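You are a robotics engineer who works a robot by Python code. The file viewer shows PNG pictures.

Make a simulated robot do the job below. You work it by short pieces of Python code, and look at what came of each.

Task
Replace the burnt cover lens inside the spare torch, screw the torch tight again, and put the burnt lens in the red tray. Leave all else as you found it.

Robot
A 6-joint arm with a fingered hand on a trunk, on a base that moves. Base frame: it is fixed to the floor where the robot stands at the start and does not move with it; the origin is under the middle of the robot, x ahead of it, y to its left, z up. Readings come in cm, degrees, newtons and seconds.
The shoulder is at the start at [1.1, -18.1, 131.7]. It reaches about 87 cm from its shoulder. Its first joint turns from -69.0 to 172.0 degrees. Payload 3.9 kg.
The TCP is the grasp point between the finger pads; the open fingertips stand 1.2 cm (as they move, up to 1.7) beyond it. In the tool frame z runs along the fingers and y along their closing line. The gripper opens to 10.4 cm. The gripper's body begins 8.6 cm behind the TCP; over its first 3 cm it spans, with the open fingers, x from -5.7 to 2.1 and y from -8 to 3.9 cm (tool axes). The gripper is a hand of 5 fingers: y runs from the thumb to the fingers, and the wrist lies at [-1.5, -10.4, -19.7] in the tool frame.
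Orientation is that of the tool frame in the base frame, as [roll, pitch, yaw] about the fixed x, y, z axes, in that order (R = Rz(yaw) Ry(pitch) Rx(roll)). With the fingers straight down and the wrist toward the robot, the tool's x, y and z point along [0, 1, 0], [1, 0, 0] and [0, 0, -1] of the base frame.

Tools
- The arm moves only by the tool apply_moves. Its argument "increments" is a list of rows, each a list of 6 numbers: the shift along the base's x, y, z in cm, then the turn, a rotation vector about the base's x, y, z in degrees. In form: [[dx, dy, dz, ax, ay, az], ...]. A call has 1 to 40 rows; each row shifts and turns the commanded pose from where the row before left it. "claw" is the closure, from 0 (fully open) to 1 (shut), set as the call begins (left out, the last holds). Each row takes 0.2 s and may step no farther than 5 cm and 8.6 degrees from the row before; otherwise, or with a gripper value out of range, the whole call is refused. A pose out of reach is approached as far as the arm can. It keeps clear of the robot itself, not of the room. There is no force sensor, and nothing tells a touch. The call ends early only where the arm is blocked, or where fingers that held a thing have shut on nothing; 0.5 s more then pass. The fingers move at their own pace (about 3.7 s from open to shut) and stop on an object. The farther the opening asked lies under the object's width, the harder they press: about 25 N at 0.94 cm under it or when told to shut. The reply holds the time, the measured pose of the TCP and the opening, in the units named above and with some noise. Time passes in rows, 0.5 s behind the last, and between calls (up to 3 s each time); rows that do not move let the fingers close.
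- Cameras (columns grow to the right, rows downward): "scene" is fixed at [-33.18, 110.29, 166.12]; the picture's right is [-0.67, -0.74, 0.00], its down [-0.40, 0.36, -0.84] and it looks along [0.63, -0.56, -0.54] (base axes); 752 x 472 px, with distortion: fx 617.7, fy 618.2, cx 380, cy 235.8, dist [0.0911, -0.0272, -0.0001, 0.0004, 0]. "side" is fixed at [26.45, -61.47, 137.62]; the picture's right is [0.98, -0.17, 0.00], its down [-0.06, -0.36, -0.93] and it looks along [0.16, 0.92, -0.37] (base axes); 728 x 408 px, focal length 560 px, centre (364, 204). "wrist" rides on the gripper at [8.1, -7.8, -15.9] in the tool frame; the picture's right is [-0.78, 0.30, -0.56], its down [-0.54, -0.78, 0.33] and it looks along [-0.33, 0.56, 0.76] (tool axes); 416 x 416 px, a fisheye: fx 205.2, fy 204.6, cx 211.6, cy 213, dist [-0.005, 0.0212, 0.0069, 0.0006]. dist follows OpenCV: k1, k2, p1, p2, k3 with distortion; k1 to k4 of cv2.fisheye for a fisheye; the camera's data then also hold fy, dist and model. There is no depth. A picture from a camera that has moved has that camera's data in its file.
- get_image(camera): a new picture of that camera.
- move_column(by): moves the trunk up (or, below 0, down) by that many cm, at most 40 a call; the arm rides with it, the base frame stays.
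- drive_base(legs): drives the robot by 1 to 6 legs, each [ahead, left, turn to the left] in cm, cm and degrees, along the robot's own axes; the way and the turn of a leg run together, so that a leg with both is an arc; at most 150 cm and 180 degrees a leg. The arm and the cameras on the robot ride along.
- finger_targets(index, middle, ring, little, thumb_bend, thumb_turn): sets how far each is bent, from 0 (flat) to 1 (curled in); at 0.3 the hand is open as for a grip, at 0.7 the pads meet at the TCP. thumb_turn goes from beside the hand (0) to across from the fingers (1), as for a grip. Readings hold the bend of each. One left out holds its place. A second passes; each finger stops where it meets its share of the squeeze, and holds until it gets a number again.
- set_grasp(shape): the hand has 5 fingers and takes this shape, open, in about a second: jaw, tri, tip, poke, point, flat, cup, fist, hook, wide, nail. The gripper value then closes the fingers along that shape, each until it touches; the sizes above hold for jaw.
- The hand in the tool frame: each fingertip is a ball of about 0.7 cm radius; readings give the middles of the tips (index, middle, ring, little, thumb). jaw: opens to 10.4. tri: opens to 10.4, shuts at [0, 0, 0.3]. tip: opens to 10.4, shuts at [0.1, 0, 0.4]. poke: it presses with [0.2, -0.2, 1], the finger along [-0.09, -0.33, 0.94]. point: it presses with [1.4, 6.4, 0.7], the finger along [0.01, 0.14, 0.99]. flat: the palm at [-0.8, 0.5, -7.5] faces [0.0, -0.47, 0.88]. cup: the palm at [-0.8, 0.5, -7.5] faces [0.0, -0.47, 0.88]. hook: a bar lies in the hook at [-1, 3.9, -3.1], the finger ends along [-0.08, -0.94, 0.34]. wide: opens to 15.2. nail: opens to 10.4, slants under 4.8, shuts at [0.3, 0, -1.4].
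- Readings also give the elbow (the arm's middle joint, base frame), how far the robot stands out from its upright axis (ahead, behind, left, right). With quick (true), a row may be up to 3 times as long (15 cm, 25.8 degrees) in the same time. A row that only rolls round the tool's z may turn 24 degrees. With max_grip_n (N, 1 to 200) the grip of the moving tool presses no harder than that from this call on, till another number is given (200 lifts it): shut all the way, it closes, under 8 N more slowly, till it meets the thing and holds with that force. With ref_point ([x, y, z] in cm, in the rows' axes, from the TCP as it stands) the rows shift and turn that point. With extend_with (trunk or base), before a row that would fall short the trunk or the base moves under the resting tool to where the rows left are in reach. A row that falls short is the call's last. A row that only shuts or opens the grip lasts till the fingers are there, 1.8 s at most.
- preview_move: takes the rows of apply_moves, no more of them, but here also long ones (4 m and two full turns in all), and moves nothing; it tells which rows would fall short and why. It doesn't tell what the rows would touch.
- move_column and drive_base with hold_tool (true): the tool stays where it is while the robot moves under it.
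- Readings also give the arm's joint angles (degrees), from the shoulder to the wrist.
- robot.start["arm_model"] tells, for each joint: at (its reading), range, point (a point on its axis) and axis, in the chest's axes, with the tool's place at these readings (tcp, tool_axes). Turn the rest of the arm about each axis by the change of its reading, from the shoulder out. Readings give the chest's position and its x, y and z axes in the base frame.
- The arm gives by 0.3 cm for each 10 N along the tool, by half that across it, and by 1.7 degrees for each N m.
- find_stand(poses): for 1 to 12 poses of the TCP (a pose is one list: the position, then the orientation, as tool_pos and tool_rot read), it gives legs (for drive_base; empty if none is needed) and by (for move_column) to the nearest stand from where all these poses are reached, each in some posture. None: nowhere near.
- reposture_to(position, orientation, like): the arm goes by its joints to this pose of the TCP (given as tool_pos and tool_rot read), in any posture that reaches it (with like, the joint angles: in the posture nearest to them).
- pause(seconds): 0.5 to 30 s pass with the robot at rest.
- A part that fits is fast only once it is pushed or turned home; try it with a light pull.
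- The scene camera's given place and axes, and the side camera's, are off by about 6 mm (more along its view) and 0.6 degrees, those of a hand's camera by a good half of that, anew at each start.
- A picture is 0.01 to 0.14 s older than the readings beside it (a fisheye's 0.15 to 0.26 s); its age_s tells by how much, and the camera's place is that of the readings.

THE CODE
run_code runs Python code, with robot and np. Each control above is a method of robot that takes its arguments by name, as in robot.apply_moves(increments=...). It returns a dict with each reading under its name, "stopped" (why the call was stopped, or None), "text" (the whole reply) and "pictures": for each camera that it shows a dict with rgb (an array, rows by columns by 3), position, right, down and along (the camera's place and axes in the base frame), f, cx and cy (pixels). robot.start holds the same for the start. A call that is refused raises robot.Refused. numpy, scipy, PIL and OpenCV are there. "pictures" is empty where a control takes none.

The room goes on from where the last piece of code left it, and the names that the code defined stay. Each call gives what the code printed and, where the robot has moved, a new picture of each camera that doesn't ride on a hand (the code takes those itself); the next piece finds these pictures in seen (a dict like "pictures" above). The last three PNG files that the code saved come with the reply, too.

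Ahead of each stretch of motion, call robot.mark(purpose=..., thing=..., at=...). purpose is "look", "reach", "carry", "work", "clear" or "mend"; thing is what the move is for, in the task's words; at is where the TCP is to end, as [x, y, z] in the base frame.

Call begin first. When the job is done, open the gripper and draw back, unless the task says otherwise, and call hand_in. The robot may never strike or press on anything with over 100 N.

Request:
begin()

```text
The code runs in /workdir/runs/start0.
clock: 0.0
tool_pos: [38.54, -22.3, 106.57]
tool_rot: [179.9, -0.1, 90.0]
opening: 10.39
shape: jaw
bend: [0.3, 0.3, 0.3, 0.3, 0.3, 0.97]
fingertips: [[0.6, 5.85, 0.34], [-1.09, 5.88, 0.47], [-2.78, 5.86, 0.04], [-4.27, 5.72, -1.92], [-0.01, -5.9, 0.14]]
joint angles: [-36.1, 129.3, 0.0, 144.0, 18.4, -44.8, 117.2]
elbow: [16.3, -43.78, 146.75]
trunk travel left (down, up): [-41.9, 3.8]
robot x, y, heading: [0.13, -0.02, 0.1]
stands out: [46.2, 28.4, 28.4, 52.2]
chest position: [-2.82, -0.46, 131.7]
chest axes: [[1.0, 0.0, -0.0052], [0.0, 1.0, 0.0031], [0.0052, -0.0031, 1.0]]
at 0 s; pictures: scene, side
```

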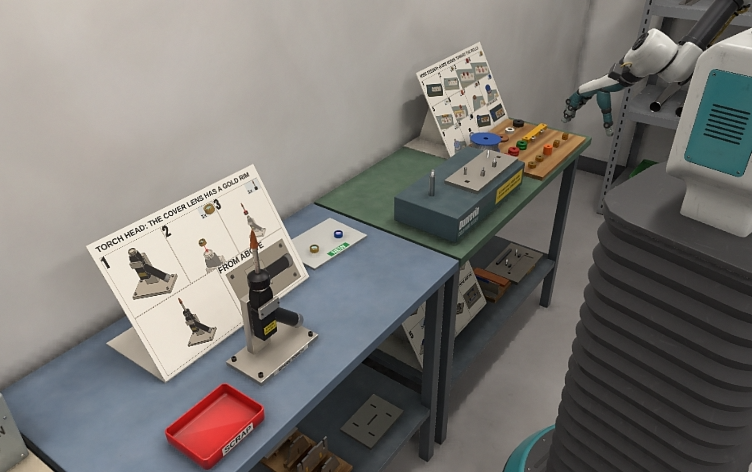

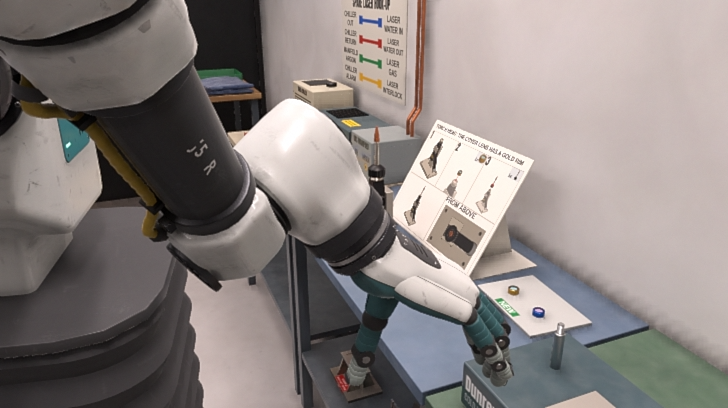

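```python
from PIL import Image
import cv2, json
s=robot.start
print({k:(v if k not in('pictures',) else None) for k,v in s.items()})
for c,p in s['pictures'].items():
    print(c,{k:v for k,v in p.items() if k!='rgb'})
def crop(p,box,sc,name):
    im=Image.fromarray(p['rgb'] if isinstance(p,dict) else p).crop(box)
    im=im.resize((int(im.width*sc),int(im.height*sc)),Image.BICUBIC); im.save(name)
crop(s['pictures']['scene'],(80,150,380,400),4,'a.png')
crop(s['pictures']['side'],(340,100,620,350),4,'b.png')
w=robot.get_image(camera='wrist')
p=w['pictures']['wrist']; print({k:v for k,v in p.items() if k!='rgb'})
crop(p,(0,0,416,416),2,'c.png')
```

```text
{'stopped': None, 'text': 'clock: 0.0\ntool_pos: [38.54, -22.3, 106.57]\ntool_rot: [179.9, -0.1, 90.0]\nopening: 10.39\nshape: jaw\nbend: [0.3, 0.3, 0.3, 0.3, 0.3, 0.97]\nfingertips: [[0.6, 5.85, 0.34], [-1.09, 5.88, 0.47], [-2.78, 5.86, 0.04], [-4.27, 5.72, -1.92], [-0.01, -5.9, 0.14]]\njoint angles: [-36.1, 129.3, 0.0, 144.0, 18.4, -44.8, 117.2]\nelbow: [16.3, -43.78, 146.75]\ntrunk travel left (down, up): [-41.9, 3.8]\nrobot x, y, heading: [0.13, -0.02, 0.1]\nstands out: [46.2, 28.4, 28.4, 52.2]\nchest position: [-2.82, -0.46, 131.7]\nchest axes: [[1.0, 0.0, -0.0052], [0.0, 1.0, 0.0031], [0.0052, -0.0031, 1.0]]', 'clock': 0.0, 'tool_pos': [38.54, -22.3, 106.57], 'tool_rot': [179.9, -0.1, 90.0], 'opening': 10.39, 'shape': 'jaw', 'bend': [0.3, 0.3, 0.3, 0.3, 0.3, 0.97], 'fingertips': [[0.6, 5.85, 0.34], [-1.09, 5.88, 0.47], [-2.78, 5.86, 0.04], [-4.27, 5.72, -1.92], [-0.01, -5.9, 0.14]], 'joint angles': [-36.1, 129.3, 0.0, 144.0, 18.4, -44.8, 117.2], 'elbow': [16.3, -43.78, 146.75], 'trunk travel left (down, up)': [-41.9, 3.8], 'robot x, y, heading': [0.13, -0.02, 0.1], 'stands out': [46.2, 28.4, 28.4, 52.2], 'chest position':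 [-2.82, -0.46, 131.7], 'chest axes': [[1.0, 0.0, -0.0052], [0.0, 1.0, 0.0031], [0.0052, -0.0031, 1.0]], 'pictures': None, 'arm_model': {'at': [-36.07, 129.33, 0.0, 143.95, 18.42, -44.78, 117.15], 'range': [[-66.0, 170.0], [-23.0, 147.0], [0.0, 0.0], [2.0, 144.0], [-164.0, 164.0], [-115.0, 115.0], [-172.0, 172.0]], 'point': [[3.94, -10.75, 0.14], [3.94, -17.72, 0.16], [7.65, -25.39, 5.27], [18.7, -43.27, 15.44], [23.0, -38.59, 7.53], [30.96, -22.92, -4.87], [34.29, -22.94, -9.24]], 'axis': [[0.0, -1.0, 0.0031], [-0.8085, 0.0018, 0.5885], [0.0, 0.0, 0.0], [0.4552, 0.6358, 0.6234], [0.1742, 0.623, -0.7626], [0.7078, 0.4592, 0.5368], [0.6059, -0.0039, -0.7955]], 'slides': [False, False, False, False, False, False, False], 'tcp': [41.51, -21.52, -24.55], 'tool_axes': [[-0.0001, 1.0, -0.005], [1.0, 0.0002, 0.0051], [0.0051, -0.005, -1.0]]}}
scene {'position': array([-33.18, 110.29, 166.12]), 'right': array([-0.6696, -0.7427,  0.    ]), 'down': array([-0.4011,  0.3616, -0.8416]), 'along': array([ 0.6251, -0.5635, -0.5401]), 'f': 617.7, 'cx': 380.0, 'cy': 235.8, 'fy': 618.2, 'dist': array([ 0.0911, -0.0272, -0.0001,  0.0004,  0.    ]), 'model': 'radial', 'age_s': 0.088}
wrist {'position': array([ 30.76, -14.12, 122.47]), 'right': array([ 0.2966, -0.777 ,  0.5553]), 'down': array([-0.7764, -0.5348, -0.3336]), 'along': array([ 0.5561, -0.3321, -0.7619]), 'f': 205.2, 'cx': 211.6, 'cy': 213.0, 'fy': 204.6, 'dist': array([-0.005 ,  0.0212,  0.0069,  0.0006]), 'model': 'fisheye', 'age_s': 0.19}
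side {'position': array([ 26.45, -61.47, 137.62]), 'right': array([ 0.9847, -0.174 ,  0.    ]), 'down': array([-0.0637, -0.3604, -0.9306]), 'along': array([ 0.1619,  0.9164, -0.3659]), 'f': 560.5, 'cx': 364.0, 'cy': 204.0, 'age_s': 0.071}
{'position': array([ 30.76, -14.12, 122.47]), 'right': array([ 0.2966, -0.777 ,  0.5553]), 'down': array([-0.7764, -0.5348, -0.3336]), 'along': array([ 0.5561, -0.3321, -0.7619]), 'f': 205.2, 'cx': 211.6, 'cy': 213.0, 'fy': 204.6, 'dist': array([-0.005 ,  0.0212,  0.0069,  0.0006]), 'model': 'fisheye', 'age_s': 0.19}
at 0 s; pictures: a.png, b.png, c.png
```

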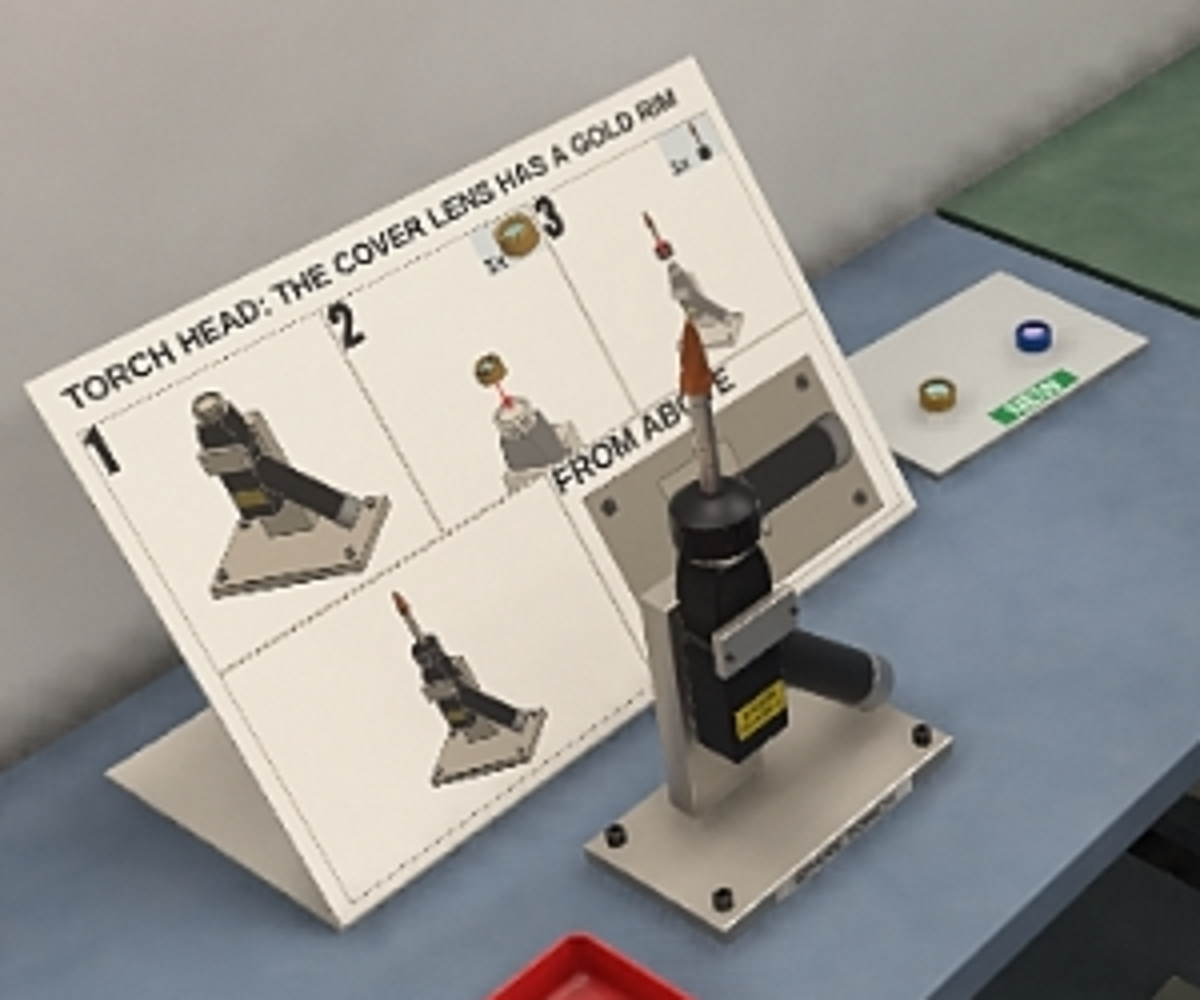

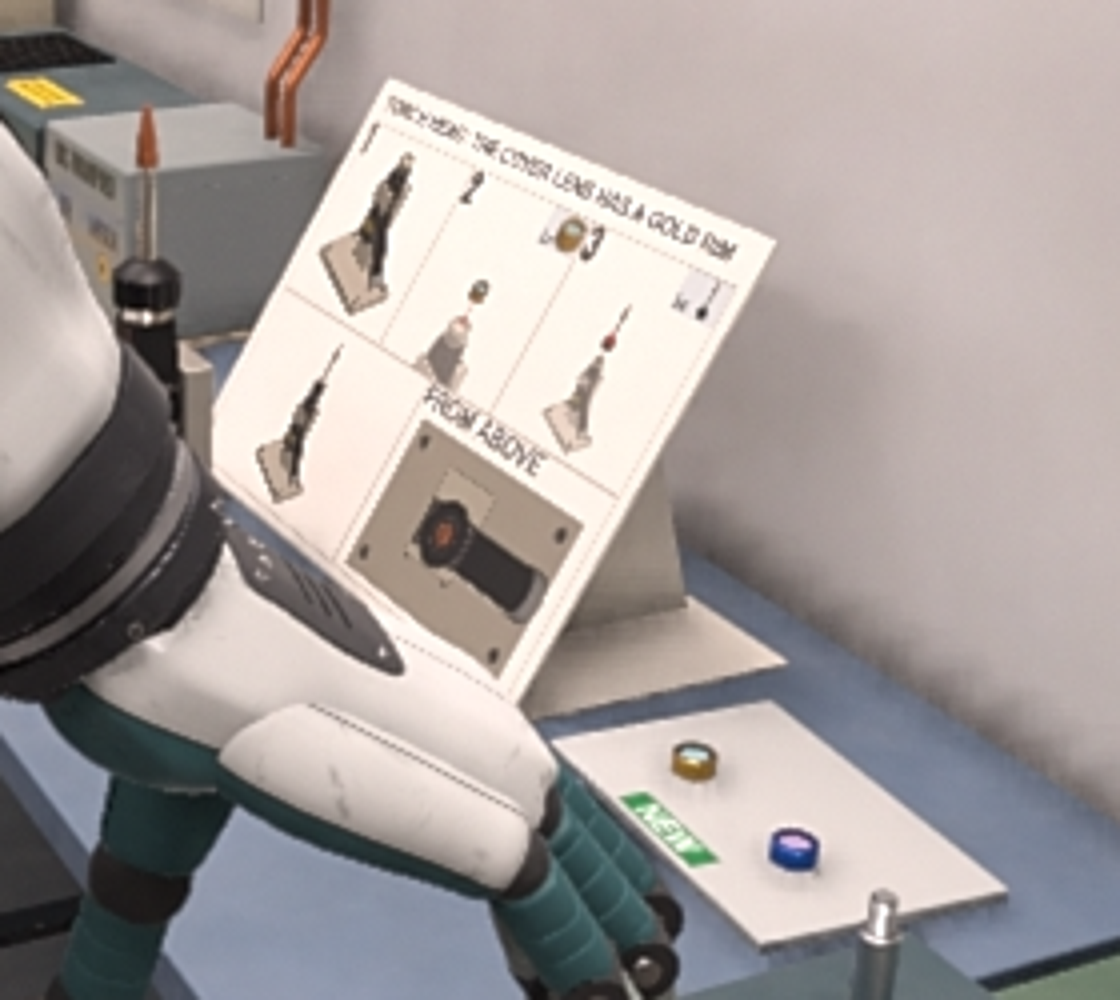

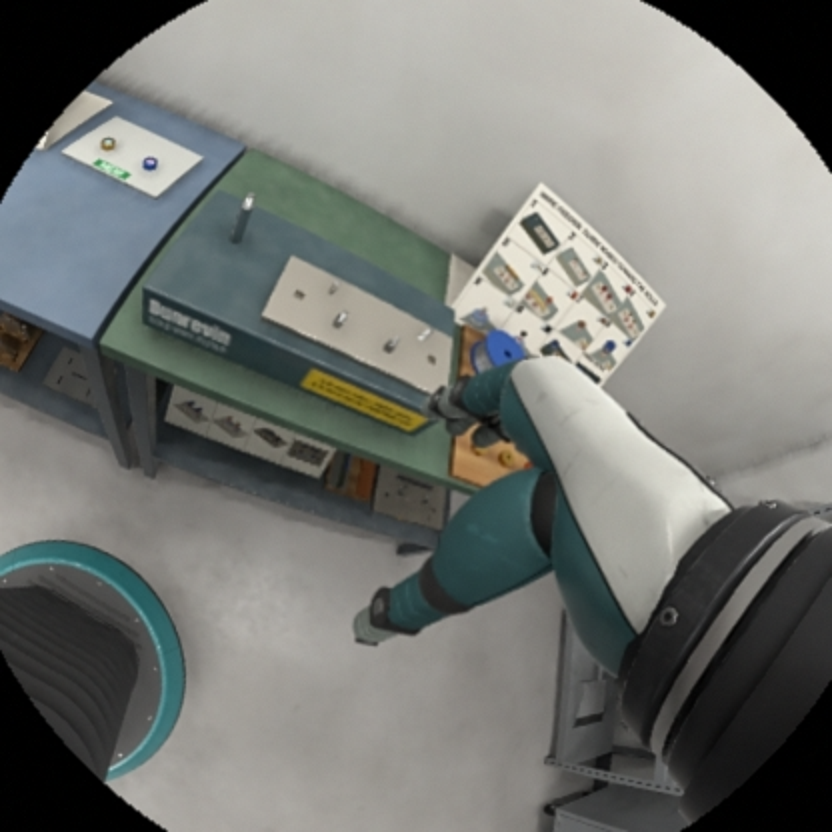

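```python
from scipy.spatial.transform import Rotation as Rot
np.set_printoptions(precision=2,suppress=True,linewidth=150)
def Kof(p): return np.array([[p['f'],0,p['cx']],[0,p.get('fy',p['f']),p['cy']],[0,0,1.]])
def Rof(p): return np.array([p['right'],p['down'],p['along']]).T
def ray(p,uv):
    K=Kof(p); pt=np.array([[uv]],float)
    if p.get('model')=='fisheye': n=cv2.fisheye.undistortPoints(pt,K,np.array(p['dist'],float))[0,0]
    elif 'dist' in p: n=cv2.undistortPoints(pt,K,np.array(p['dist'],float))[0,0]
    else: n=cv2.undistortPoints(pt,K,None)[0,0]
    d=Rof(p)@np.array([n[0],n[1],1]); return np.array(p['position'],float),d/np.linalg.norm(d)
def proj(p,X):
    X=np.atleast_2d(np.array(X,float)); c=(X-p['position'])@Rof(p); K=Kof(p)
    if p.get('model')=='fisheye':
        r=np.hypot(c[:,0],c[:,1]); th=np.arctan2(r,c[:,2]); k=p['dist']
        td=th*(1+k[0]*th**2+k[1]*th**4+k[2]*th**6+k[3]*th**8)
        return np.c_[K[0,0]*td*c[:,0]/r+K[0,2],K[1,1]*td*c[:,1]/r+K[1,2]]
    return cv2.projectPoints(c,np.zeros(3),np.zeros(3),K,np.array(p.get('dist',np.zeros(5)),float))[0][:,0]
def tri(*obs):
    A=np.zeros((3,3));b=np.zeros(3);rs=[ray(p,uv) for p,uv in obs]
    for o,d in rs: M=np.eye(3)-np.outer(d,d);A+=M;b+=M@o
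    X=np.linalg.solve(A,b)
    return X,[float(np.linalg.norm(np.cross(X-o,d))).__round__(2) for o,d in rs]
def onz(p,uv,z):
    o,d=ray(p,uv); return o+d*(z-o[2])/d[2]
def avg(cam,n=6):
    ps=[robot.get_image(camera=cam)['pictures'][cam] for i in range(n)]
    p=dict(ps[-1]); p['rgb']=np.mean([q['rgb'].astype(float) for q in ps],0).round().astype(np.uint8); return p
def gcrop(p,box,sc,name,step=10,pts=None,gamma=1.0):
    from PIL import ImageDraw
    a=p['rgb']
    if gamma!=1: a=(255*(a/255.)**gamma).astype(np.uint8)
    im=Image.fromarray(a).crop(box); im=im.resize((im.width*sc,im.height*sc),Image.BICUBIC)
    d=ImageDraw.Draw(im)
    for x in range((box[0]//step+1)*step,box[2],step):
        X=(x-box[0]+.5)*sc; d.line([X,0,X,8],fill=(255,255,0)); d.text((X+2,8),str(x),fill=(0,255,0))
    for y in range((box[1]//step+1)*step,box[3],step):
        Y=(y-box[1]+.5)*sc; d.line([0,Y,8,Y],fill=(255,255,0)); d.text((10,Y-5),str(y),fill=(0,255,0))
    if pts is not None:
        for u,v in pts:
            X=(u-box[0]+.5)*sc;Y=(v-box[1]+.5)*sc; d.ellipse([X-1.5,Y-1.5,X+1.5,Y+1.5],fill=(0,255,255))
    if name: im.save(name)
    return im
S0=avg('scene');D0=avg('side');W0=avg('wrist')
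gcrop(S0,(220,220,330,390),7,'a.png',gamma=.7)
gcrop(D0,(350,120,410,220),10,'b.png',gamma=.7)
print('tip',tri((S0,(252,228.5)),(D0,(376.3,126))))
print('gold',tri((S0,(314,248.5)),(D0,(513.2,290)),(W0,(53.7,71.7))))
print('blue',tri((S0,(338,233.5)),(D0,(538,312)),(W0,(74.6,81.3))))
print('card',tri((S0,(366.5,235)),(D0,(591.5,323)),(W0,(101,79))))
print(robot.get_image(camera='side')['clock'])
```

```text
tip (array([ 51.79,  64.3 , 107.03]), [0.36, 0.36])
gold (array([75.21, 34.93, 77.55]), [0.62, 0.23, 0.74])
blue (array([76.47, 26.06, 77.66]), [0.67, 0.25, 0.73])
card (array([79.43, 17.71, 78.25]), [5.35, 3.56, 2.44])
Traceback (most recent call last):
  File "code2", line 51, in <module>
    print(robot.get_image(camera='side')['clock'])
          ~~~~~~~~~~~~~~~~~~~~~~~~~~~~~~^^^^^^^^^
KeyError: 'clock'
at 0 s; pictures: a.png, b.png
```

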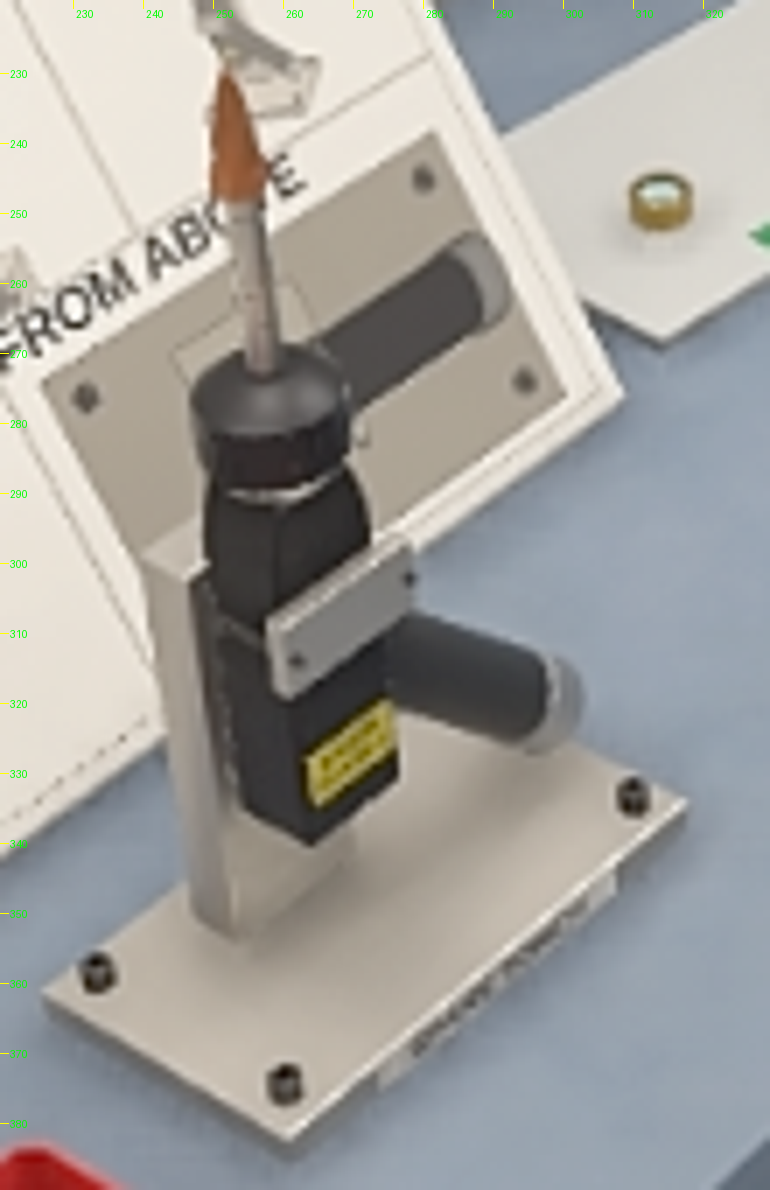

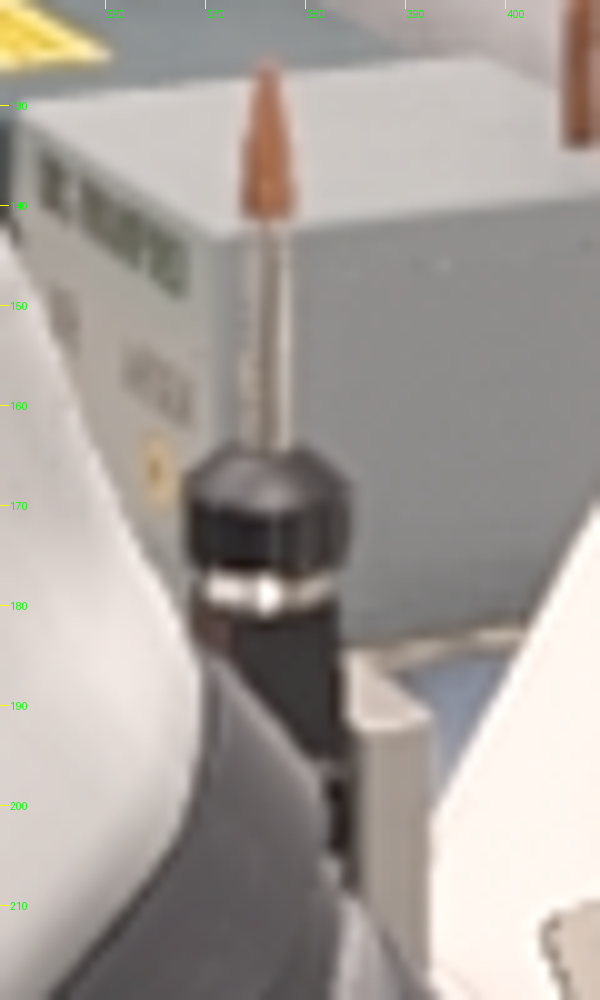

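```python
def onaxis(p,uv,xy):
    o,d=ray(p,uv); t=((np.array(xy)-o[:2])@d[:2])/(d[:2]@d[:2]); return o+t*d
for n,a,b in [('tip',(250.3,229.5),(376.3,126)),('cone bottom',(253.3,246.5),(376.3,141)),('tube bottom',(256.7,272.5),(376.3,164.3)),('cap top',(257.7,276),(376.3,168)),('cap bot',(259,283),(376.3,174.7))]:
    print(n,tri((S0,a),(D0,b)),onaxis(S0,a,(51.8,64.3)),onaxis(D0,b,(51.8,64.3)))
for n,uv in dict(pl1=(225.5,361),pl2=(260.8,381.7),pl3=(317.5,334)).items(): print(n,onz(S0,uv,77.3))
for n,uv in dict(t1=(165,432),t2=(224,383),t3=(264,407),t4=(205,462)).items(): print(n,onz(S0,uv,79.3))
for n,uv in dict(e1=(459,262),e2=(314,203),e3=(240,471),e4=(0,388),g1=(591,137),sh1=(166,382),sh2=(308.5,276),sh3=(106,343),c1=(314,268.5),c2=(366.5,235),c3=(330,217.5)).items(): print(n,onz(S0,uv,76.3))
print('sheet top',tri((S0,(86,246)),(D0,(437,119.5))),tri((S0,(253,163.7)),(D0,(534,160))))
print('sheet bot',tri((S0,(308.5,276)),(D0,(469,278))))
print('card',tri((S0,(366.5,235)),(D0,(530,336))),tri((S0,(330,217.5)),(D0,(591.5,323))),tri((S0,(314,268.5)),(D0,(478,285))))
gcrop(S0,(0,0,752,472),2,'a.png',step=50)
gcrop(S0,(110,190,280,350),7,'b.png',step=50)
```

```text
tip (array([ 51.85,  64.63, 106.94]), [0.35, 0.35]) [ 52.01  64.69 107.25] [ 51.59  64.34 106.73]
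cone bottom (array([ 51.83,  64.52, 103.31]), [0.29, 0.29]) [ 51.95  64.58 103.59] [ 51.62  64.34 103.13]
tube bottom (array([51.86, 64.52, 97.52]), [0.24, 0.24]) [51.95 64.58 97.76] [51.66 64.33 97.39]
cap top (array([51.85, 64.4 , 96.64]), [0.26, 0.26]) [51.91 64.5  96.93] [51.67 64.33 96.47]
cap bot (array([51.85, 64.32, 94.97]), [0.25, 0.25]) [51.87 64.43 95.28] [51.68 64.32 94.77]
pl1 [55.83 71.87 77.3 ]
pl2 [46.27 69.73 77.3 ]
pl3 [49.8 53.4 77.3]
t1 [45.69 89.01 79.3 ]
t2 [48.88 75.9  79.3 ]
t3 [38.85 73.57 79.3 ]
t4 [35.57 86.95 79.3 ]
e1 [48.36  9.97 76.3 ]
e2 [96.94 19.04 76.3 ]
e3 [32.39 82.74 76.3 ]
e4 [ 79.4 106.1  76.3]
g1 [ 68.83 -81.84  76.3 ]
sh1 [59.57 82.78 76.3 ]
sh2 [68.98 41.7  76.3 ]
sh3 [78.34 86.86 76.3 ]
c1 [70.59 38.82 76.3 ]
c2 [73.51 19.02 76.3 ]
c3 [87.31 20.66 76.3 ]
sheet top (array([ 73.24,  86.22, 102.64]), [0.19, 0.19]) (array([ 82.35,  45.44, 102.69]), [0.2, 0.2])
sheet bot (array([68.3 , 42.19, 76.98]), [0.06, 0.06])
card (array([72.33, 19.8 , 76.9 ]), [0.3, 0.3]) (array([85.81, 21.6 , 77.03]), [0.31, 0.31]) (array([69.55, 39.4 , 76.91]), [0.23, 0.23])
at 0 s; pictures: a.png, b.png
```

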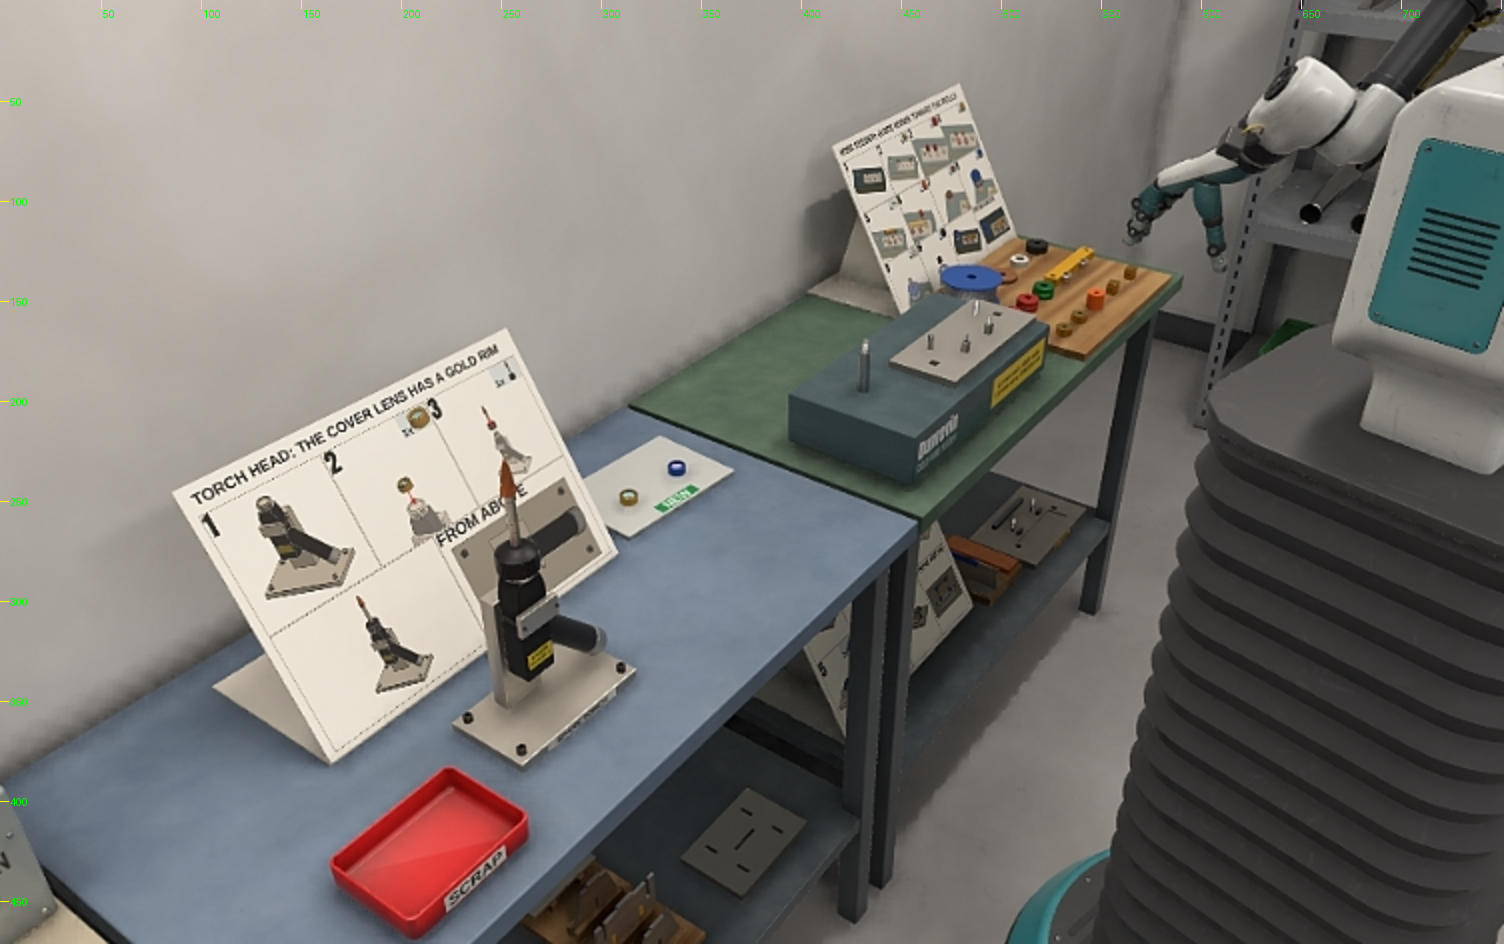

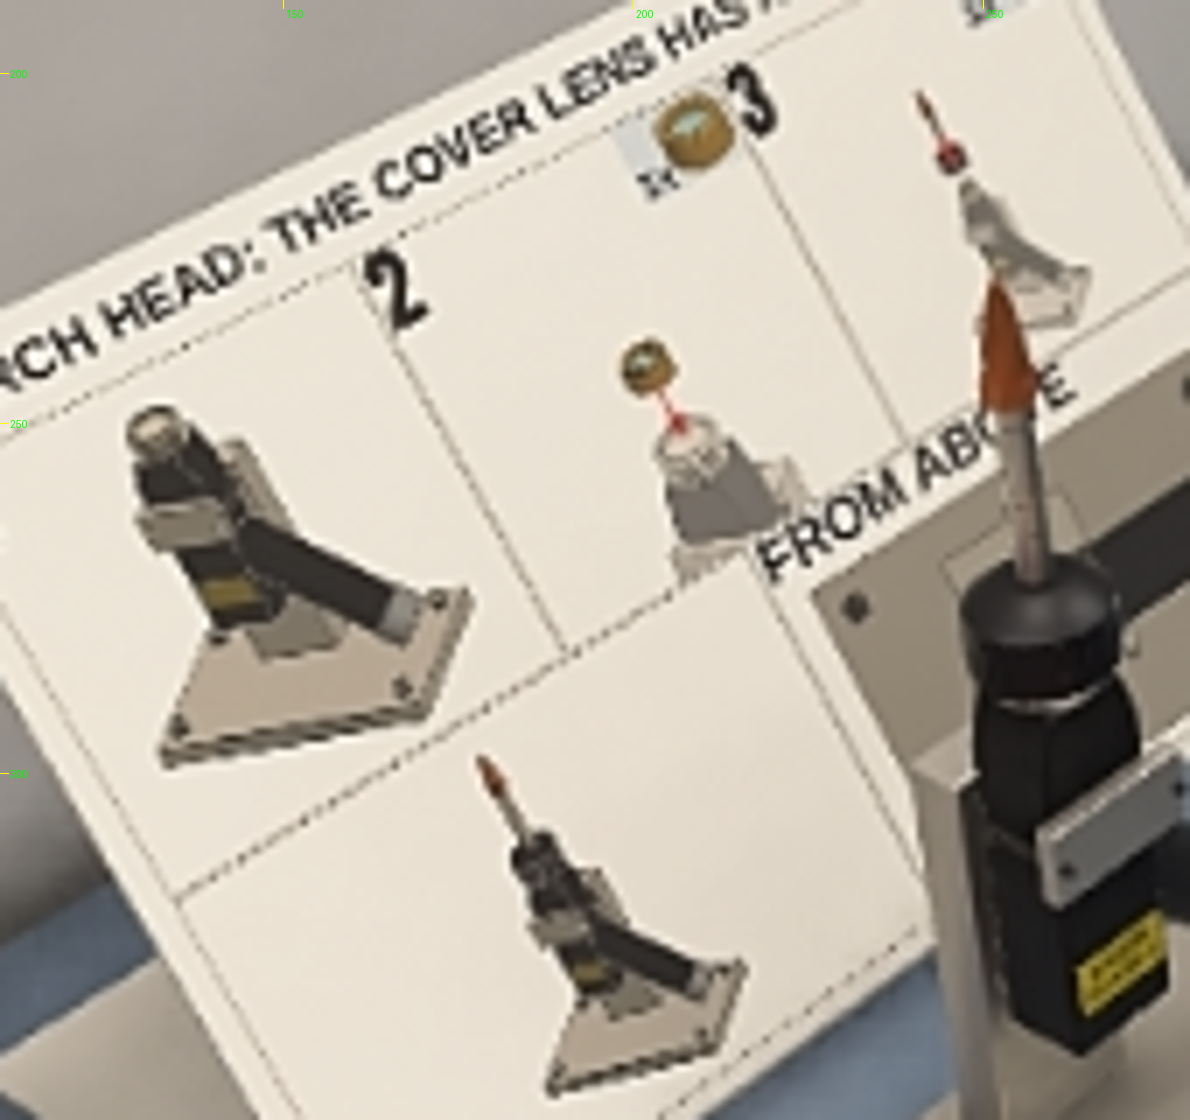

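```python
AM=s['arm_model']; q0=np.array(AM['at']); PT=np.array(AM['point']); AX=np.array(AM['axis']); RG=np.array(AM['range'])
ACT=[0,1,3,4,5,6]
for i in ACT: AX[i]/=np.linalg.norm(AX[i])
T0=np.array(AM['tcp']); R0=np.array(AM['tool_axes']).T
R0=Rot.from_matrix(R0).as_matrix()
def rod(a,th):
    K=np.array([[0,-a[2],a[1]],[a[2],0,-a[0]],[-a[1],a[0],0]]); return np.eye(3)+np.sin(th)*K+(1-np.cos(th))*K@K
def fk(q):
    R=np.eye(3);t=np.zeros(3);P=[];A=[]
    for i in ACT:
        P.append(R@PT[i]+t);A.append(R@AX[i])
        Ri=rod(AX[i],np.radians(q[i]-q0[i])); t=t+R@(PT[i]-Ri@PT[i]); R=R@Ri
    return R@T0+t,R@R0,np.array(P),np.array(A)
def logR(R):
    c=np.clip((np.trace(R)-1)/2,-1,1);th=np.arccos(c);v=np.array([R[2,1]-R[1,2],R[0,2]-R[2,0],R[1,0]-R[0,1]])/2
    return v if th<1e-6 else v*th/max(np.sin(th),1e-6)
def ik(p,R,q,it=30):
    q=np.array(q,float)
    for k in range(it):
        t,Rc,P,A=fk(q); e=np.r_[p-t,20*logR(R@Rc.T)]
        if np.linalg.norm(e)<.03: return q,True
        J=np.r_[np.cross(A,t-P).T,20*A.T]
        dq=np.degrees(np.linalg.solve(J.T@J+.5*np.eye(6),J.T@e)); m=np.abs(dq).max()
        if m>25:dq*=25/m
        q[ACT]=np.clip(q[ACT]+dq,RG[ACT,0],RG[ACT,1])
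    return q,False
Rz=lambda a:rod([0,0,1],np.radians(a)); Ry=lambda a:rod([0,1,0],np.radians(a)); Rx=lambda a:rod([1,0,0],np.radians(a))
RD=np.array([[0,1,0],[1,0,0],[0,0,-1.]]).T
def Rt(psi,th=0): return Rz(psi)@RD@Ry(th)
print('up in tool',Rt(0,35).T@[0,0,1])
HD=12.4; nn=Rz(HD)[:,0]; tt=Rz(HD)[:,1]
def chest(n,t,h,dz=0):
    b=n*nn+t*tt; return b+Rz(h)@np.array([-2.95,-.44,131.7+dz]),Rz(h)
def ikw(ch,p,R,q): return ik(ch[1].T@(np.array(p)-ch[0]),ch[1].T@R,q)
CAP=np.array([51.85,64.4,95.8])
qs=np.array([20,60,0,90,0,0,60.])
def stroke(ch,th=33,show=False):
    q,ok=ikw(ch,CAP,Rt(HD+20,0),q0)
    q,ok=ikw(ch,CAP,Rt(HD-30,th),q)
    if not ok: return None
    out=[]
    for sg in(-1,1):
        qq=q.copy();a=HD-30
        for k in range(40):
            q2,ok=ikw(ch,CAP,Rt(a+sg*8,th),qq)
            if not ok or np.abs(q2-qq).max()>35:break
            qq=q2;a+=sg*8
            if show and k%2==0:print(round(a),qq.round(0),(ch[1]@fk(qq)[2][2]+ch[0]).round(0))
        out.append(round(a))
    return out
for dz in(0,-10):
  for n in(8,16):
    for t in(35,45,55,65,75):
        ch=chest(n,t,HD,dz)
        print(dz,n,t,stroke(ch),[a for a in(-40,-20,0,20,40) if ikw(ch,[75,35,77.5],Rt(HD+a),q0)[1]],[a for a in(-20,0,20,40,60) if ikw(ch,[42,81,79],Rt(HD+a),q0)[1]])
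```

```text
up in tool [ 0.57  0.   -0.82]
0 8 35 None [] []
0 8 45 None [] []
0 8 55 None [] []
0 8 65 None [] []
0 8 75 None [] []
0 16 35 None [] []
0 16 45 None [] []
0 16 55 None [] []
0 16 65 None [] []
0 16 75 None [] []
-10 8 35 None [] []
-10 8 45 None [] []
-10 8 55 None [] []
-10 8 65 None [] []
-10 8 75 None [] []
-10 16 35 None [] []
-10 16 45 None [] []
-10 16 55 None [] []
-10 16 65 None [] []
-10 16 75 None [] []
at 0 s; pictures: none, as the robot has not moved
```

```python
print(fk(q0)[:2]); 
qq=q0+[20,-30,0,-40,10,10,-20]; t,R,P,A=fk(qq); print(t,P); print(ik(t,R,q0))
print(ik(np.array([50,-10,-35.]),RD,q0,100))
print(robot.find_stand(poses=[[75,35,77.5,180,0,102],[51.85,64.4,96,180,0,102],[42,81,79,180,0,120]]))
print(robot.preview_move(increments=[[10,10,-10,0,0,0]]))
```

```text
(array([ 41.51, -21.52, -24.55]), array([[-0.  ,  1.  ,  0.01],
       [ 1.  ,  0.  , -0.  ],
       [-0.01,  0.01, -1.  ]]))
[ 57.05 -52.51 -11.93] [[  3.94 -10.75   0.14]
 [  3.94 -17.72   0.16]
 [  8.3  -50.36   4.59]
 [ 18.06 -50.93   1.88]
 [ 39.34 -47.96   0.97]
 [ 43.86 -49.78  -1.59]]
(array([ 18.08,  61.63,   0.  , 104.45,  31.07, -62.58,  52.79]), True)
(array([-61.38, 147.  ,   0.  , 120.59,  -0.22, -38.59, 172.  ]), False)
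{'stopped': None, 'text': 'legs: [[0.0, 22.5, 0.0], [0.0, 0.0, 60.0]]\nby: -20.0', 'legs': [[0.0, 22.5, 0.0], [0.0, 0.0, 60.0]], 'by': -20.0, 'pictures': {}}
{'stopped': None, 'text': 'would fall short: row 1 (row 1: joint 2 at its end (1 is at the shoulder); short by 12.4 cm and 0.0 degrees; no clear posture reaches the last pose from here; it does with the base 7.1 cm ahead and 7.1 to the left; it does with the tool turned by [11.0, 11.0, 0.0] degrees about the base axes; with extend_with the robot looks for a place from which the rows are in reach)\nfingertips at the last pose, as now bent (base frame): [[54.4, -11.4, 96.4], [54.5, -13.1, 96.3], [54.5, -14.8, 96.7], [54.3, -16.3, 98.6], [42.7, -12.0, 96.5]]', 'would fall short': 'row 1 (row 1: joint 2 at its end (1 is at the shoulder); short by 12.4 cm and 0.0 degrees; no clear posture reaches the last pose from here; it does with the base 7.1 cm ahead and 7.1 to the left; it does with the tool turned by [11.0, 11.0, 0.0] degrees about the base axes; with extend_with the robot looks for a place from which the rows are in reach)', 'fingertips at the last pose, as now bent (base frame)': [[54.4, -11.4, 96.4], [54.5, -13.1, 96.3], [54.5, -14.8, 96.7], [54.3, -16.3, 98.6], [42.7, -12.0, 96.5]], 'pictures': {}}
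at 0 s; pictures: scene, side
```

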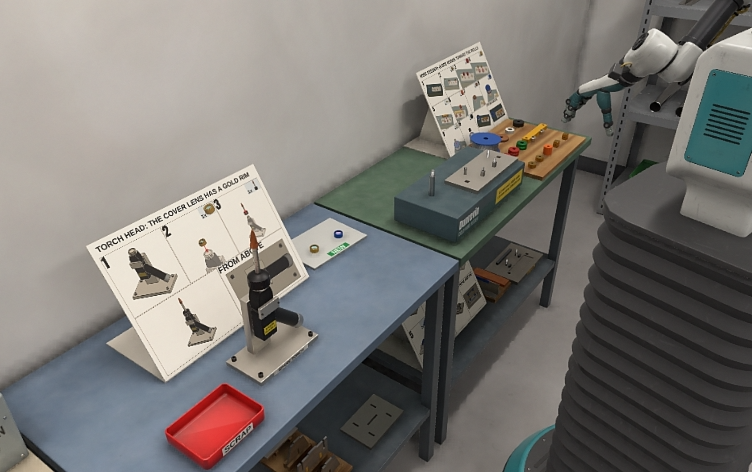

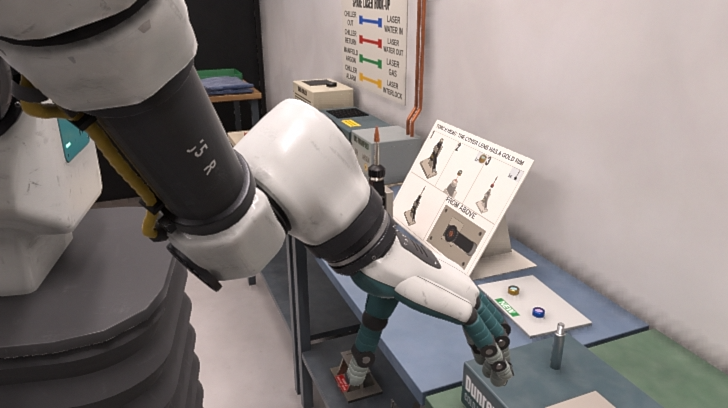

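```python
SH=PT[1].copy(); WR=PT[5].copy(); WT=R0.T@(WR-T0); print('wrist in tool',WT)
_q4=np.linspace(2,144,143); _w=np.array([rod(AX[3],np.radians(a-q0[3]))@(WR-PT[3])+PT[3]-SH for a in _q4]); _d=np.linalg.norm(_w,axis=1)
im=_d.argmax(); print(_q4[im],_d[im],_d[-1])
def sub1(a,u,v):
    u=u-a*(a@u);v=v-a*(a@v);return np.degrees(np.arctan2(a@np.cross(u,v),u@v))
def sub2(a1,a2,u,v):
    c=a1@a2; al=(c*(a2@u)-a1@v)/(c*c-1); be=(c*(a1@v)-a2@u)/(c*c-1); x=np.cross(a1,a2)
    g=(u@u-al*al-be*be-2*al*be*c)/(x@x)
    if g<0:return [None,None]
    o=[]
    for sg in(1,-1):
        z=al*a1+be*a2+sg*np.sqrt(g)*x; o.append((sub1(a1,z,v),sub1(a2,u,z)))
    return o
wrap=lambda a:(a+180)%360-180
def aik(p,R):
    w=p+R@WT-SH; d=np.linalg.norm(w); out={}
    if d>_d[im] or d<_d[-1]-.1:return out
    q4=np.interp(-d,-_d[im:],_q4[im:]); R4=rod(AX[3],np.radians(q4-q0[3])); u=R4@(WR-PT[3])+PT[3]-SH
    for i,s12 in enumerate(sub2(AX[0],AX[1],u,w*np.linalg.norm(u)/d)):
        if s12 is None: continue
        Ra=rod(AX[0],np.radians(s12[0]))@rod(AX[1],np.radians(s12[1]))@R4; M=Ra.T@R@R0.T
        for j,s56 in enumerate(sub2(AX[4],AX[5],AX[6],M@AX[6])):
            if s56 is None: continue
            M7=(rod(AX[4],np.radians(s56[0]))@rod(AX[5],np.radians(s56[1]))).T@M
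            q7=sub1(AX[6],AX[5],M7@AX[5])
            q=wrap(q0+np.array([s12[0],s12[1],0,q4-q0[3],s56[0],s56[1],q7])); out[i,j]=q
    return out
def marg(q): return min((q-RG[:,0])[ACT].min(),(RG[:,1]-q)[ACT].min())
def aikw(ch,p,R): return aik(ch[1].T@(np.array(p)-ch[0]),ch[1].T@R)
print(aik(T0,R0))
def ranges(ch,p,th,br,m=3,angs=range(-200,200,6)):
    out=[];cur=None;pq=None
    for a in angs:
        q=aikw(ch,p,Rt(a,th)).get(br)
        ok=q is not None and marg(q)>m and q[3]>28
        if ok and cur is not None and np.abs(q-pq).max()<30: cur[1]=a
        elif ok: cur=[a,a];out.append(cur)
        else: cur=None
        pq=q
    return [c for c in out if c[1]-c[0]>10]
BR=[k for k,v in aik(T0,R0).items() if np.abs(v-q0).max()<2][0];print(BR)
for dz in(-5,-15):
 for h in(40,60,80):
  for n in(14,):
    for t in(30,40,50,60):
        ch=chest(n,t,h,dz)
        print(dz,h,n,t,'cap',ranges(ch,CAP,33,BR),'seat',ranges(ch,CAP,0,BR),'lens',ranges(ch,[75,35,77.5],0,BR),'tray',ranges(ch,[42,81,79],0,BR))
```

```text
wrist in tool [ -1.5  -10.45 -19.73]
14.0 64.19791557372015 27.94724411479245
{(0, 0): array([  14.87,   -3.3 ,    0.  ,  143.95,   -3.67, -121.46,   -3.25]), (0, 1): array([ 14.87,  -3.3 ,   0.  , 143.95, 176.32, 121.46, 176.74]), (1, 0): array([-36.07, 129.33,   0.  , 143.95,  18.42, -44.78, 117.15]), (1, 1): array([ -36.07,  129.33,    0.  ,  143.95, -161.58,   44.79,  -62.85])}
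(1, 0)
-5 40 14 30 cap [] seat [] lens [] tray []
-5 40 14 40 cap [] seat [] lens [] tray []
-5 40 14 50 cap [[34, 76]] seat [[52, 76], [88, 112]] lens [] tray []
-5 40 14 60 cap [[-38, -26], [-8, 10], [70, 82]] seat [[-8, 76]] lens [] tray []
-5 60 14 30 cap [[22, 76]] seat [] lens [] tray []
-5 60 14 40 cap [[-14, -2], [16, 52], [64, 100]] seat [[22, 94]] lens [] tray []
-5 60 14 50 cap [] seat [[-170, -140], [-26, 34], [130, 166]] lens [] tray []
-5 60 14 60 cap [[-164, -68]] seat [[-188, -116], [-44, -26], [172, 196]] lens [] tray []
-5 80 14 30 cap [[-32, -8]] seat [[-14, 64], [124, 148]] lens [] tray []
-5 80 14 40 cap [[-122, -38]] seat [[-182, -110], [-26, 10], [178, 196]] lens [] tray []
-5 80 14 50 cap [[-200, -68], [160, 196]] seat [] lens [] tray []
-5 80 14 60 cap [] seat [] lens [] tray []
-15 40 14 30 cap [] seat [] lens [] tray []
-15 40 14 40 cap [] seat [] lens [] tray []
-15 40 14 50 cap [[10, 40], [46, 94]] seat [[46, 70]] lens [] tray []
-15 40 14 60 cap [] seat [[-14, 112]] lens [] tray []
-15 60 14 30 cap [[64, 100]] seat [[94, 112]] lens [[-38, 10]] tray []
-15 60 14 40 cap [[64, 76]] seat [[16, 124]] lens [[-62, -38]] tray []
-15 60 14 50 cap [] seat [[-200, -134], [-56, -2], [136, 196]] lens [[-80, -68]] tray []
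-15 60 14 60 cap [[-200, -86], [124, 196]] seat [[-176, -110], [-62, -44], [184, 196]] lens [] tray [[52, 106], [118, 142]]
-15 80 14 30 cap [[-38, -20]] seat [[-200, -188], [-140, -128], [-26, 52], [136, 172]] lens [[-110, -98]] tray []
-15 80 14 40 cap [[-200, -56], [136, 196]] seat [[-170, -98], [-44, -8]] lens [] tray [[58, 112]]
-15 80 14 50 cap [[-182, -98], [178, 196]] seat [] lens [] tray [[28, 118]]
-15 80 14 60 cap [] seat [] lens [] tray [[-182, -26], [178, 196]]
at 0 s; pictures: none, as the robot has not moved
```

```python
def allr(ch,p,th,m=4,angs=np.arange(-180,181,6)):
    sol=[aikw(ch,p,Rt(a,th)) for a in angs]; res={}
    for br in[(0,0),(0,1),(1,0),(1,1)]:
        out=[];cur=None;pq=None
        for a,so in zip(angs,sol):
            q=so.get(br); ok=q is not None and marg(q)>m and q[3]>28
            if ok and cur is not None and np.abs(q-pq).max()<30: cur[1]=int(a)
            elif ok: cur=[int(a),int(a)];out.append(cur)
            else: cur=None
            pq=q
        out=[c for c in out if c[1]-c[0]>17]
        if out:res['%d%d'%br]=out
    return res
for dz in(-5,-20):
 for h in(12,35,60):
    for t in(35,50,65):
        ch=chest(15,t,h,dz)
        print(dz,h,t,'cap',allr(ch,CAP,33),'\n     seat',allr(ch,CAP,0),'\n     lens',allr(ch,[75,35,77.5],0),'tray',allr(ch,[42,81,79],0))
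```

```text
-5 12 35 cap {} 
     seat {} 
     lens {'00': [[-24, 36]], '01': [[-24, -6]]} tray {}
-5 12 50 cap {'00': [[42, 84]], '01': [[60, 84]]} 
     seat {} 
     lens {'00': [[-24, 6]]} tray {}
-5 12 65 cap {'00': [[-18, 72]], '01': [[6, 24], [54, 72]]} 
     seat {'00': [[24, 78]], '01': [[60, 78]]} 
     lens {} tray {}
-5 35 35 cap {'00': [[36, 114]], '01': [[78, 114]]} 
     seat {'00': [[90, 114]]} 
     lens {'00': [[-72, 78]], '01': [[-72, -24], [42, 78]]} tray {}
-5 35 50 cap {'00': [[-6, 90]], '01': [[24, 48]], '10': [[12, 60]], '11': [[12, 60]]} 
     seat {'00': [[30, 102]], '01': [[72, 102]]} 
     lens {'00': [[-72, 54]], '01': [[30, 54]]} tray {'00': [[126, 168]], '01': [[126, 168]]}
-5 35 65 cap {'00': [[-66, 0], [36, 90]], '01': [[-66, -36], [66, 90]], '10': [[-18, 0]], '11': [[42, 78]]} 
     seat {'00': [[-6, 126]], '01': [[30, 48], [72, 126]], '10': [[-12, 72]], '11': [[-12, 6], [42, 66], [84, 162]]} 
     lens {'00': [[-48, 0]]} tray {'00': [[48, 144]], '01': [[84, 144]]}
-5 60 35 cap {'00': [[-12, 114]], '01': [[36, 66], [96, 114]], '10': [[54, 90]], '11': [[36, 90]]} 
     seat {'00': [[-6, 138]], '01': [[-6, 30], [90, 138]], '10': [[54, 90], [102, 144]], '11': [[102, 144]]} 
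     lens {'00': [[-108, 108]], '01': [[24, 42], [54, 108]]} tray {'00': [[66, 156]], '01': [[114, 156]]}
-5 60 50 cap {'00': [[-66, -48], [90, 120]], '01': [[-66, -48], [90, 120]], '11': [[90, 120]]} 
     seat {'00': [[132, 162]], '01': [[132, 162]], '10': [[-180, -138], [-18, 6], [132, 180]], '11': [[-180, -126], [-36, 6], [132, 180]]} 
     lens {'00': [[-102, 24], [42, 72]], '01': [[-78, -18], [30, 72]]} tray {'00': [[36, 168]], '01': [[96, 168]]}
-5 60 65 cap {'10': [[-180, -84], [126, 180]], '11': [[-180, -84], [126, 180]]} 
     seat {'10': [[-156, -108]], '11': [[-156, -66]]} 
     lens {'00': [[-78, -6]], '01': [[-78, -6]]} tray {'00': [[-42, 174]], '01': [[-42, 24], [84, 174]]}
-20 12 35 cap {} 
     seat {} 
     lens {'00': [[-60, 72]], '01': [[-60, -6], [48, 72]]} tray {}
-20 12 50 cap {} 
     seat {} 
     lens {'00': [[-66, 54]], '01': [[-66, -30], [24, 54]]} tray {}
-20 12 65 cap {'00': [[12, 42]], '01': [[12, 42]]} 
     seat {} 
     lens {'00': [[-48, 6]]} tray {}
-20 35 35 cap {} 
     seat {} 
     lens {'00': [[-60, 108]], '01': [[-60, -30], [48, 108]], '10': [[0, 30]]} tray {}
-20 35 50 cap {'00': [[24, 72]], '01': [[24, 66]], '10': [[42, 72]], '11': [[42, 72]]} 
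     seat {} 
     lens {'00': [[-78, 84]], '01': [[0, 18], [36, 84]], '10': [[-30, 18]], '11': [[-30, 18]]} tray {}
-20 35 65 cap {'00': [[54, 84]], '11': [[60, 120]]} 
     seat {'00': [[36, 108]], '01': [[36, 54], [84, 108]], '10': [[-18, 114]], '11': [[-18, 60], [78, 168]]} 
     lens {'00': [[-90, 42]], '01': [[-30, 0], [18, 42]], '10': [[-24, -6]], '11': [[-24, -6]]} tray {'00': [[66, 84]]}
-20 60 35 cap {'00': [[24, 102]], '01': [[24, 84]], '10': [[18, 54]], '11': [[18, 54], [72, 120]]} 
     seat {'10': [[48, 102]], '11': [[48, 84], [96, 150]]} 
     lens {'00': [[-54, -36], [108, 144]], '01': [[-54, -36], [108, 144]], '10': [[-90, -36]], '11': [[-90, -36]]} tray {'00': [[84, 156]], '01': [[114, 156]]}
-20 60 50 cap {'11': [[102, 174]]} 
     seat {'10': [[-180, -132], [-42, -12], [138, 180]], '11': [[-180, -114], [-42, -12], [138, 180]]} 
     lens {'10': [[-108, -90]], '11': [[-108, -90]]} tray {'00': [[54, 132]], '01': [[90, 132]]}
-20 60 65 cap {'10': [[-180, -108], [144, 180]], '11': [[-180, -108], [144, 180]]} 
     seat {} 
     lens {} tray {'00': [[120, 162]], '01': [[120, 162]], '10': [[120, 162]], '11': [[-180, -150], [120, 180]]}
at 0 s; pictures: none, as the robot has not moved
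```

```python
I=(np.zeros(3),np.eye(3))
def best(p,th,br='00',ch=I):
    r=allr(ch,p,th,angs=np.arange(-150,151,6)).get(br,[[0,0]]); return max(r,key=lambda c:c[1]-c[0])
for z in(-39,-33):
 for th in(0,33,50):
  print('z',z,'th',th)
  for x in(42,48,54,60,66):
    print(x,[best([x,y,z],th) for y in(-14,-20,-26,-32,-38)])
```

```text
z -39 th 0
42 [[18, 78], [-18, 90], [-84, 96], [-78, 96], [-78, 102]]
48 [[6, 84], [-30, 90], [-84, 96], [-84, 96], [-84, 96]]
54 [[-6, 102], [-48, 102], [-90, 102], [-90, 108], [-96, 90]]
60 [[-18, 102], [-96, 96], [-102, 90], [-120, 78], [-114, 60]]
66 [[-54, 72], [-84, 66], [-90, 54], [-90, 42], [-84, 30]]
z -39 th 33
42 [[-30, 60], [-54, 66], [-78, 66], [-132, 66], [-126, -24]]
48 [[-36, 66], [-60, 66], [-84, 66], [-132, 66], [-132, 48]]
54 [[-42, 72], [-66, 66], [-132, 54], [-132, 42], [-138, 30]]
60 [[-48, 48], [-78, 42], [-138, 30], [-150, 24], [-144, 12]]
66 [[-60, 24], [-120, 18], [-126, 12], [-126, 0], [-126, -6]]
z -39 th 50
42 [[-42, 60], [-60, 54], [-78, 54], [-108, -30], [-150, -36]]
48 [[-48, 66], [-66, 60], [-84, 54], [-144, 36], [-150, 24]]
54 [[-48, 48], [-72, 42], [-96, 30], [-150, 18], [-150, 6]]
60 [[-54, 30], [-78, 24], [-144, 12], [-144, 6], [-144, -6]]
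66 [[-66, 12], [-90, 6], [-126, 0], [-132, -12], [-132, -18]]
z -33 th 0
42 [[18, 54], [-12, 78], [-54, 90], [-48, 96], [36, 96]]
48 [[12, 66], [-24, 78], [-72, 84], [-60, 90], [-60, 90]]
54 [[0, 84], [-36, 84], [-72, 84], [-72, 90], [-78, 90]]
60 [[-12, 114], [-84, 108], [-84, 96], [-90, 84], [-96, 66]]
66 [[-36, 78], [-96, 72], [-96, 66], [-96, 54], [-90, 42]]
z -33 th 33
42 [[-18, 54], [-24, 60], [-42, 60], [-126, -42], [-120, -66]]
48 [[-30, 60], [-54, 60], [-78, 60], [-126, 54], [-120, 54]]
54 [[-36, 66], [-60, 66], [-90, 66], [-126, 48], [-126, 36]]
60 [[-48, 54], [-72, 48], [-126, 42], [-132, 30], [-138, 18]]
66 [[-54, 30], [-90, 24], [-132, 18], [-132, 12], [-132, 0]]
z -33 th 50
42 [[-30, 54], [-42, 54], [-54, 54], [-102, -48], [-144, -66]]
48 [[-42, 54], [-60, 54], [-78, 48], [-114, 48], [-144, -36]]
54 [[-48, 54], [-66, 48], [-84, 42], [-144, 30], [-144, 18]]
60 [[-54, 36], [-72, 30], [-102, 24], [-144, 12], [-150, 0]]
66 [[-60, 18], [-84, 12], [-132, 6], [-138, 0], [-138, -12]]
at 0 s; pictures: none, as the robot has not moved
```

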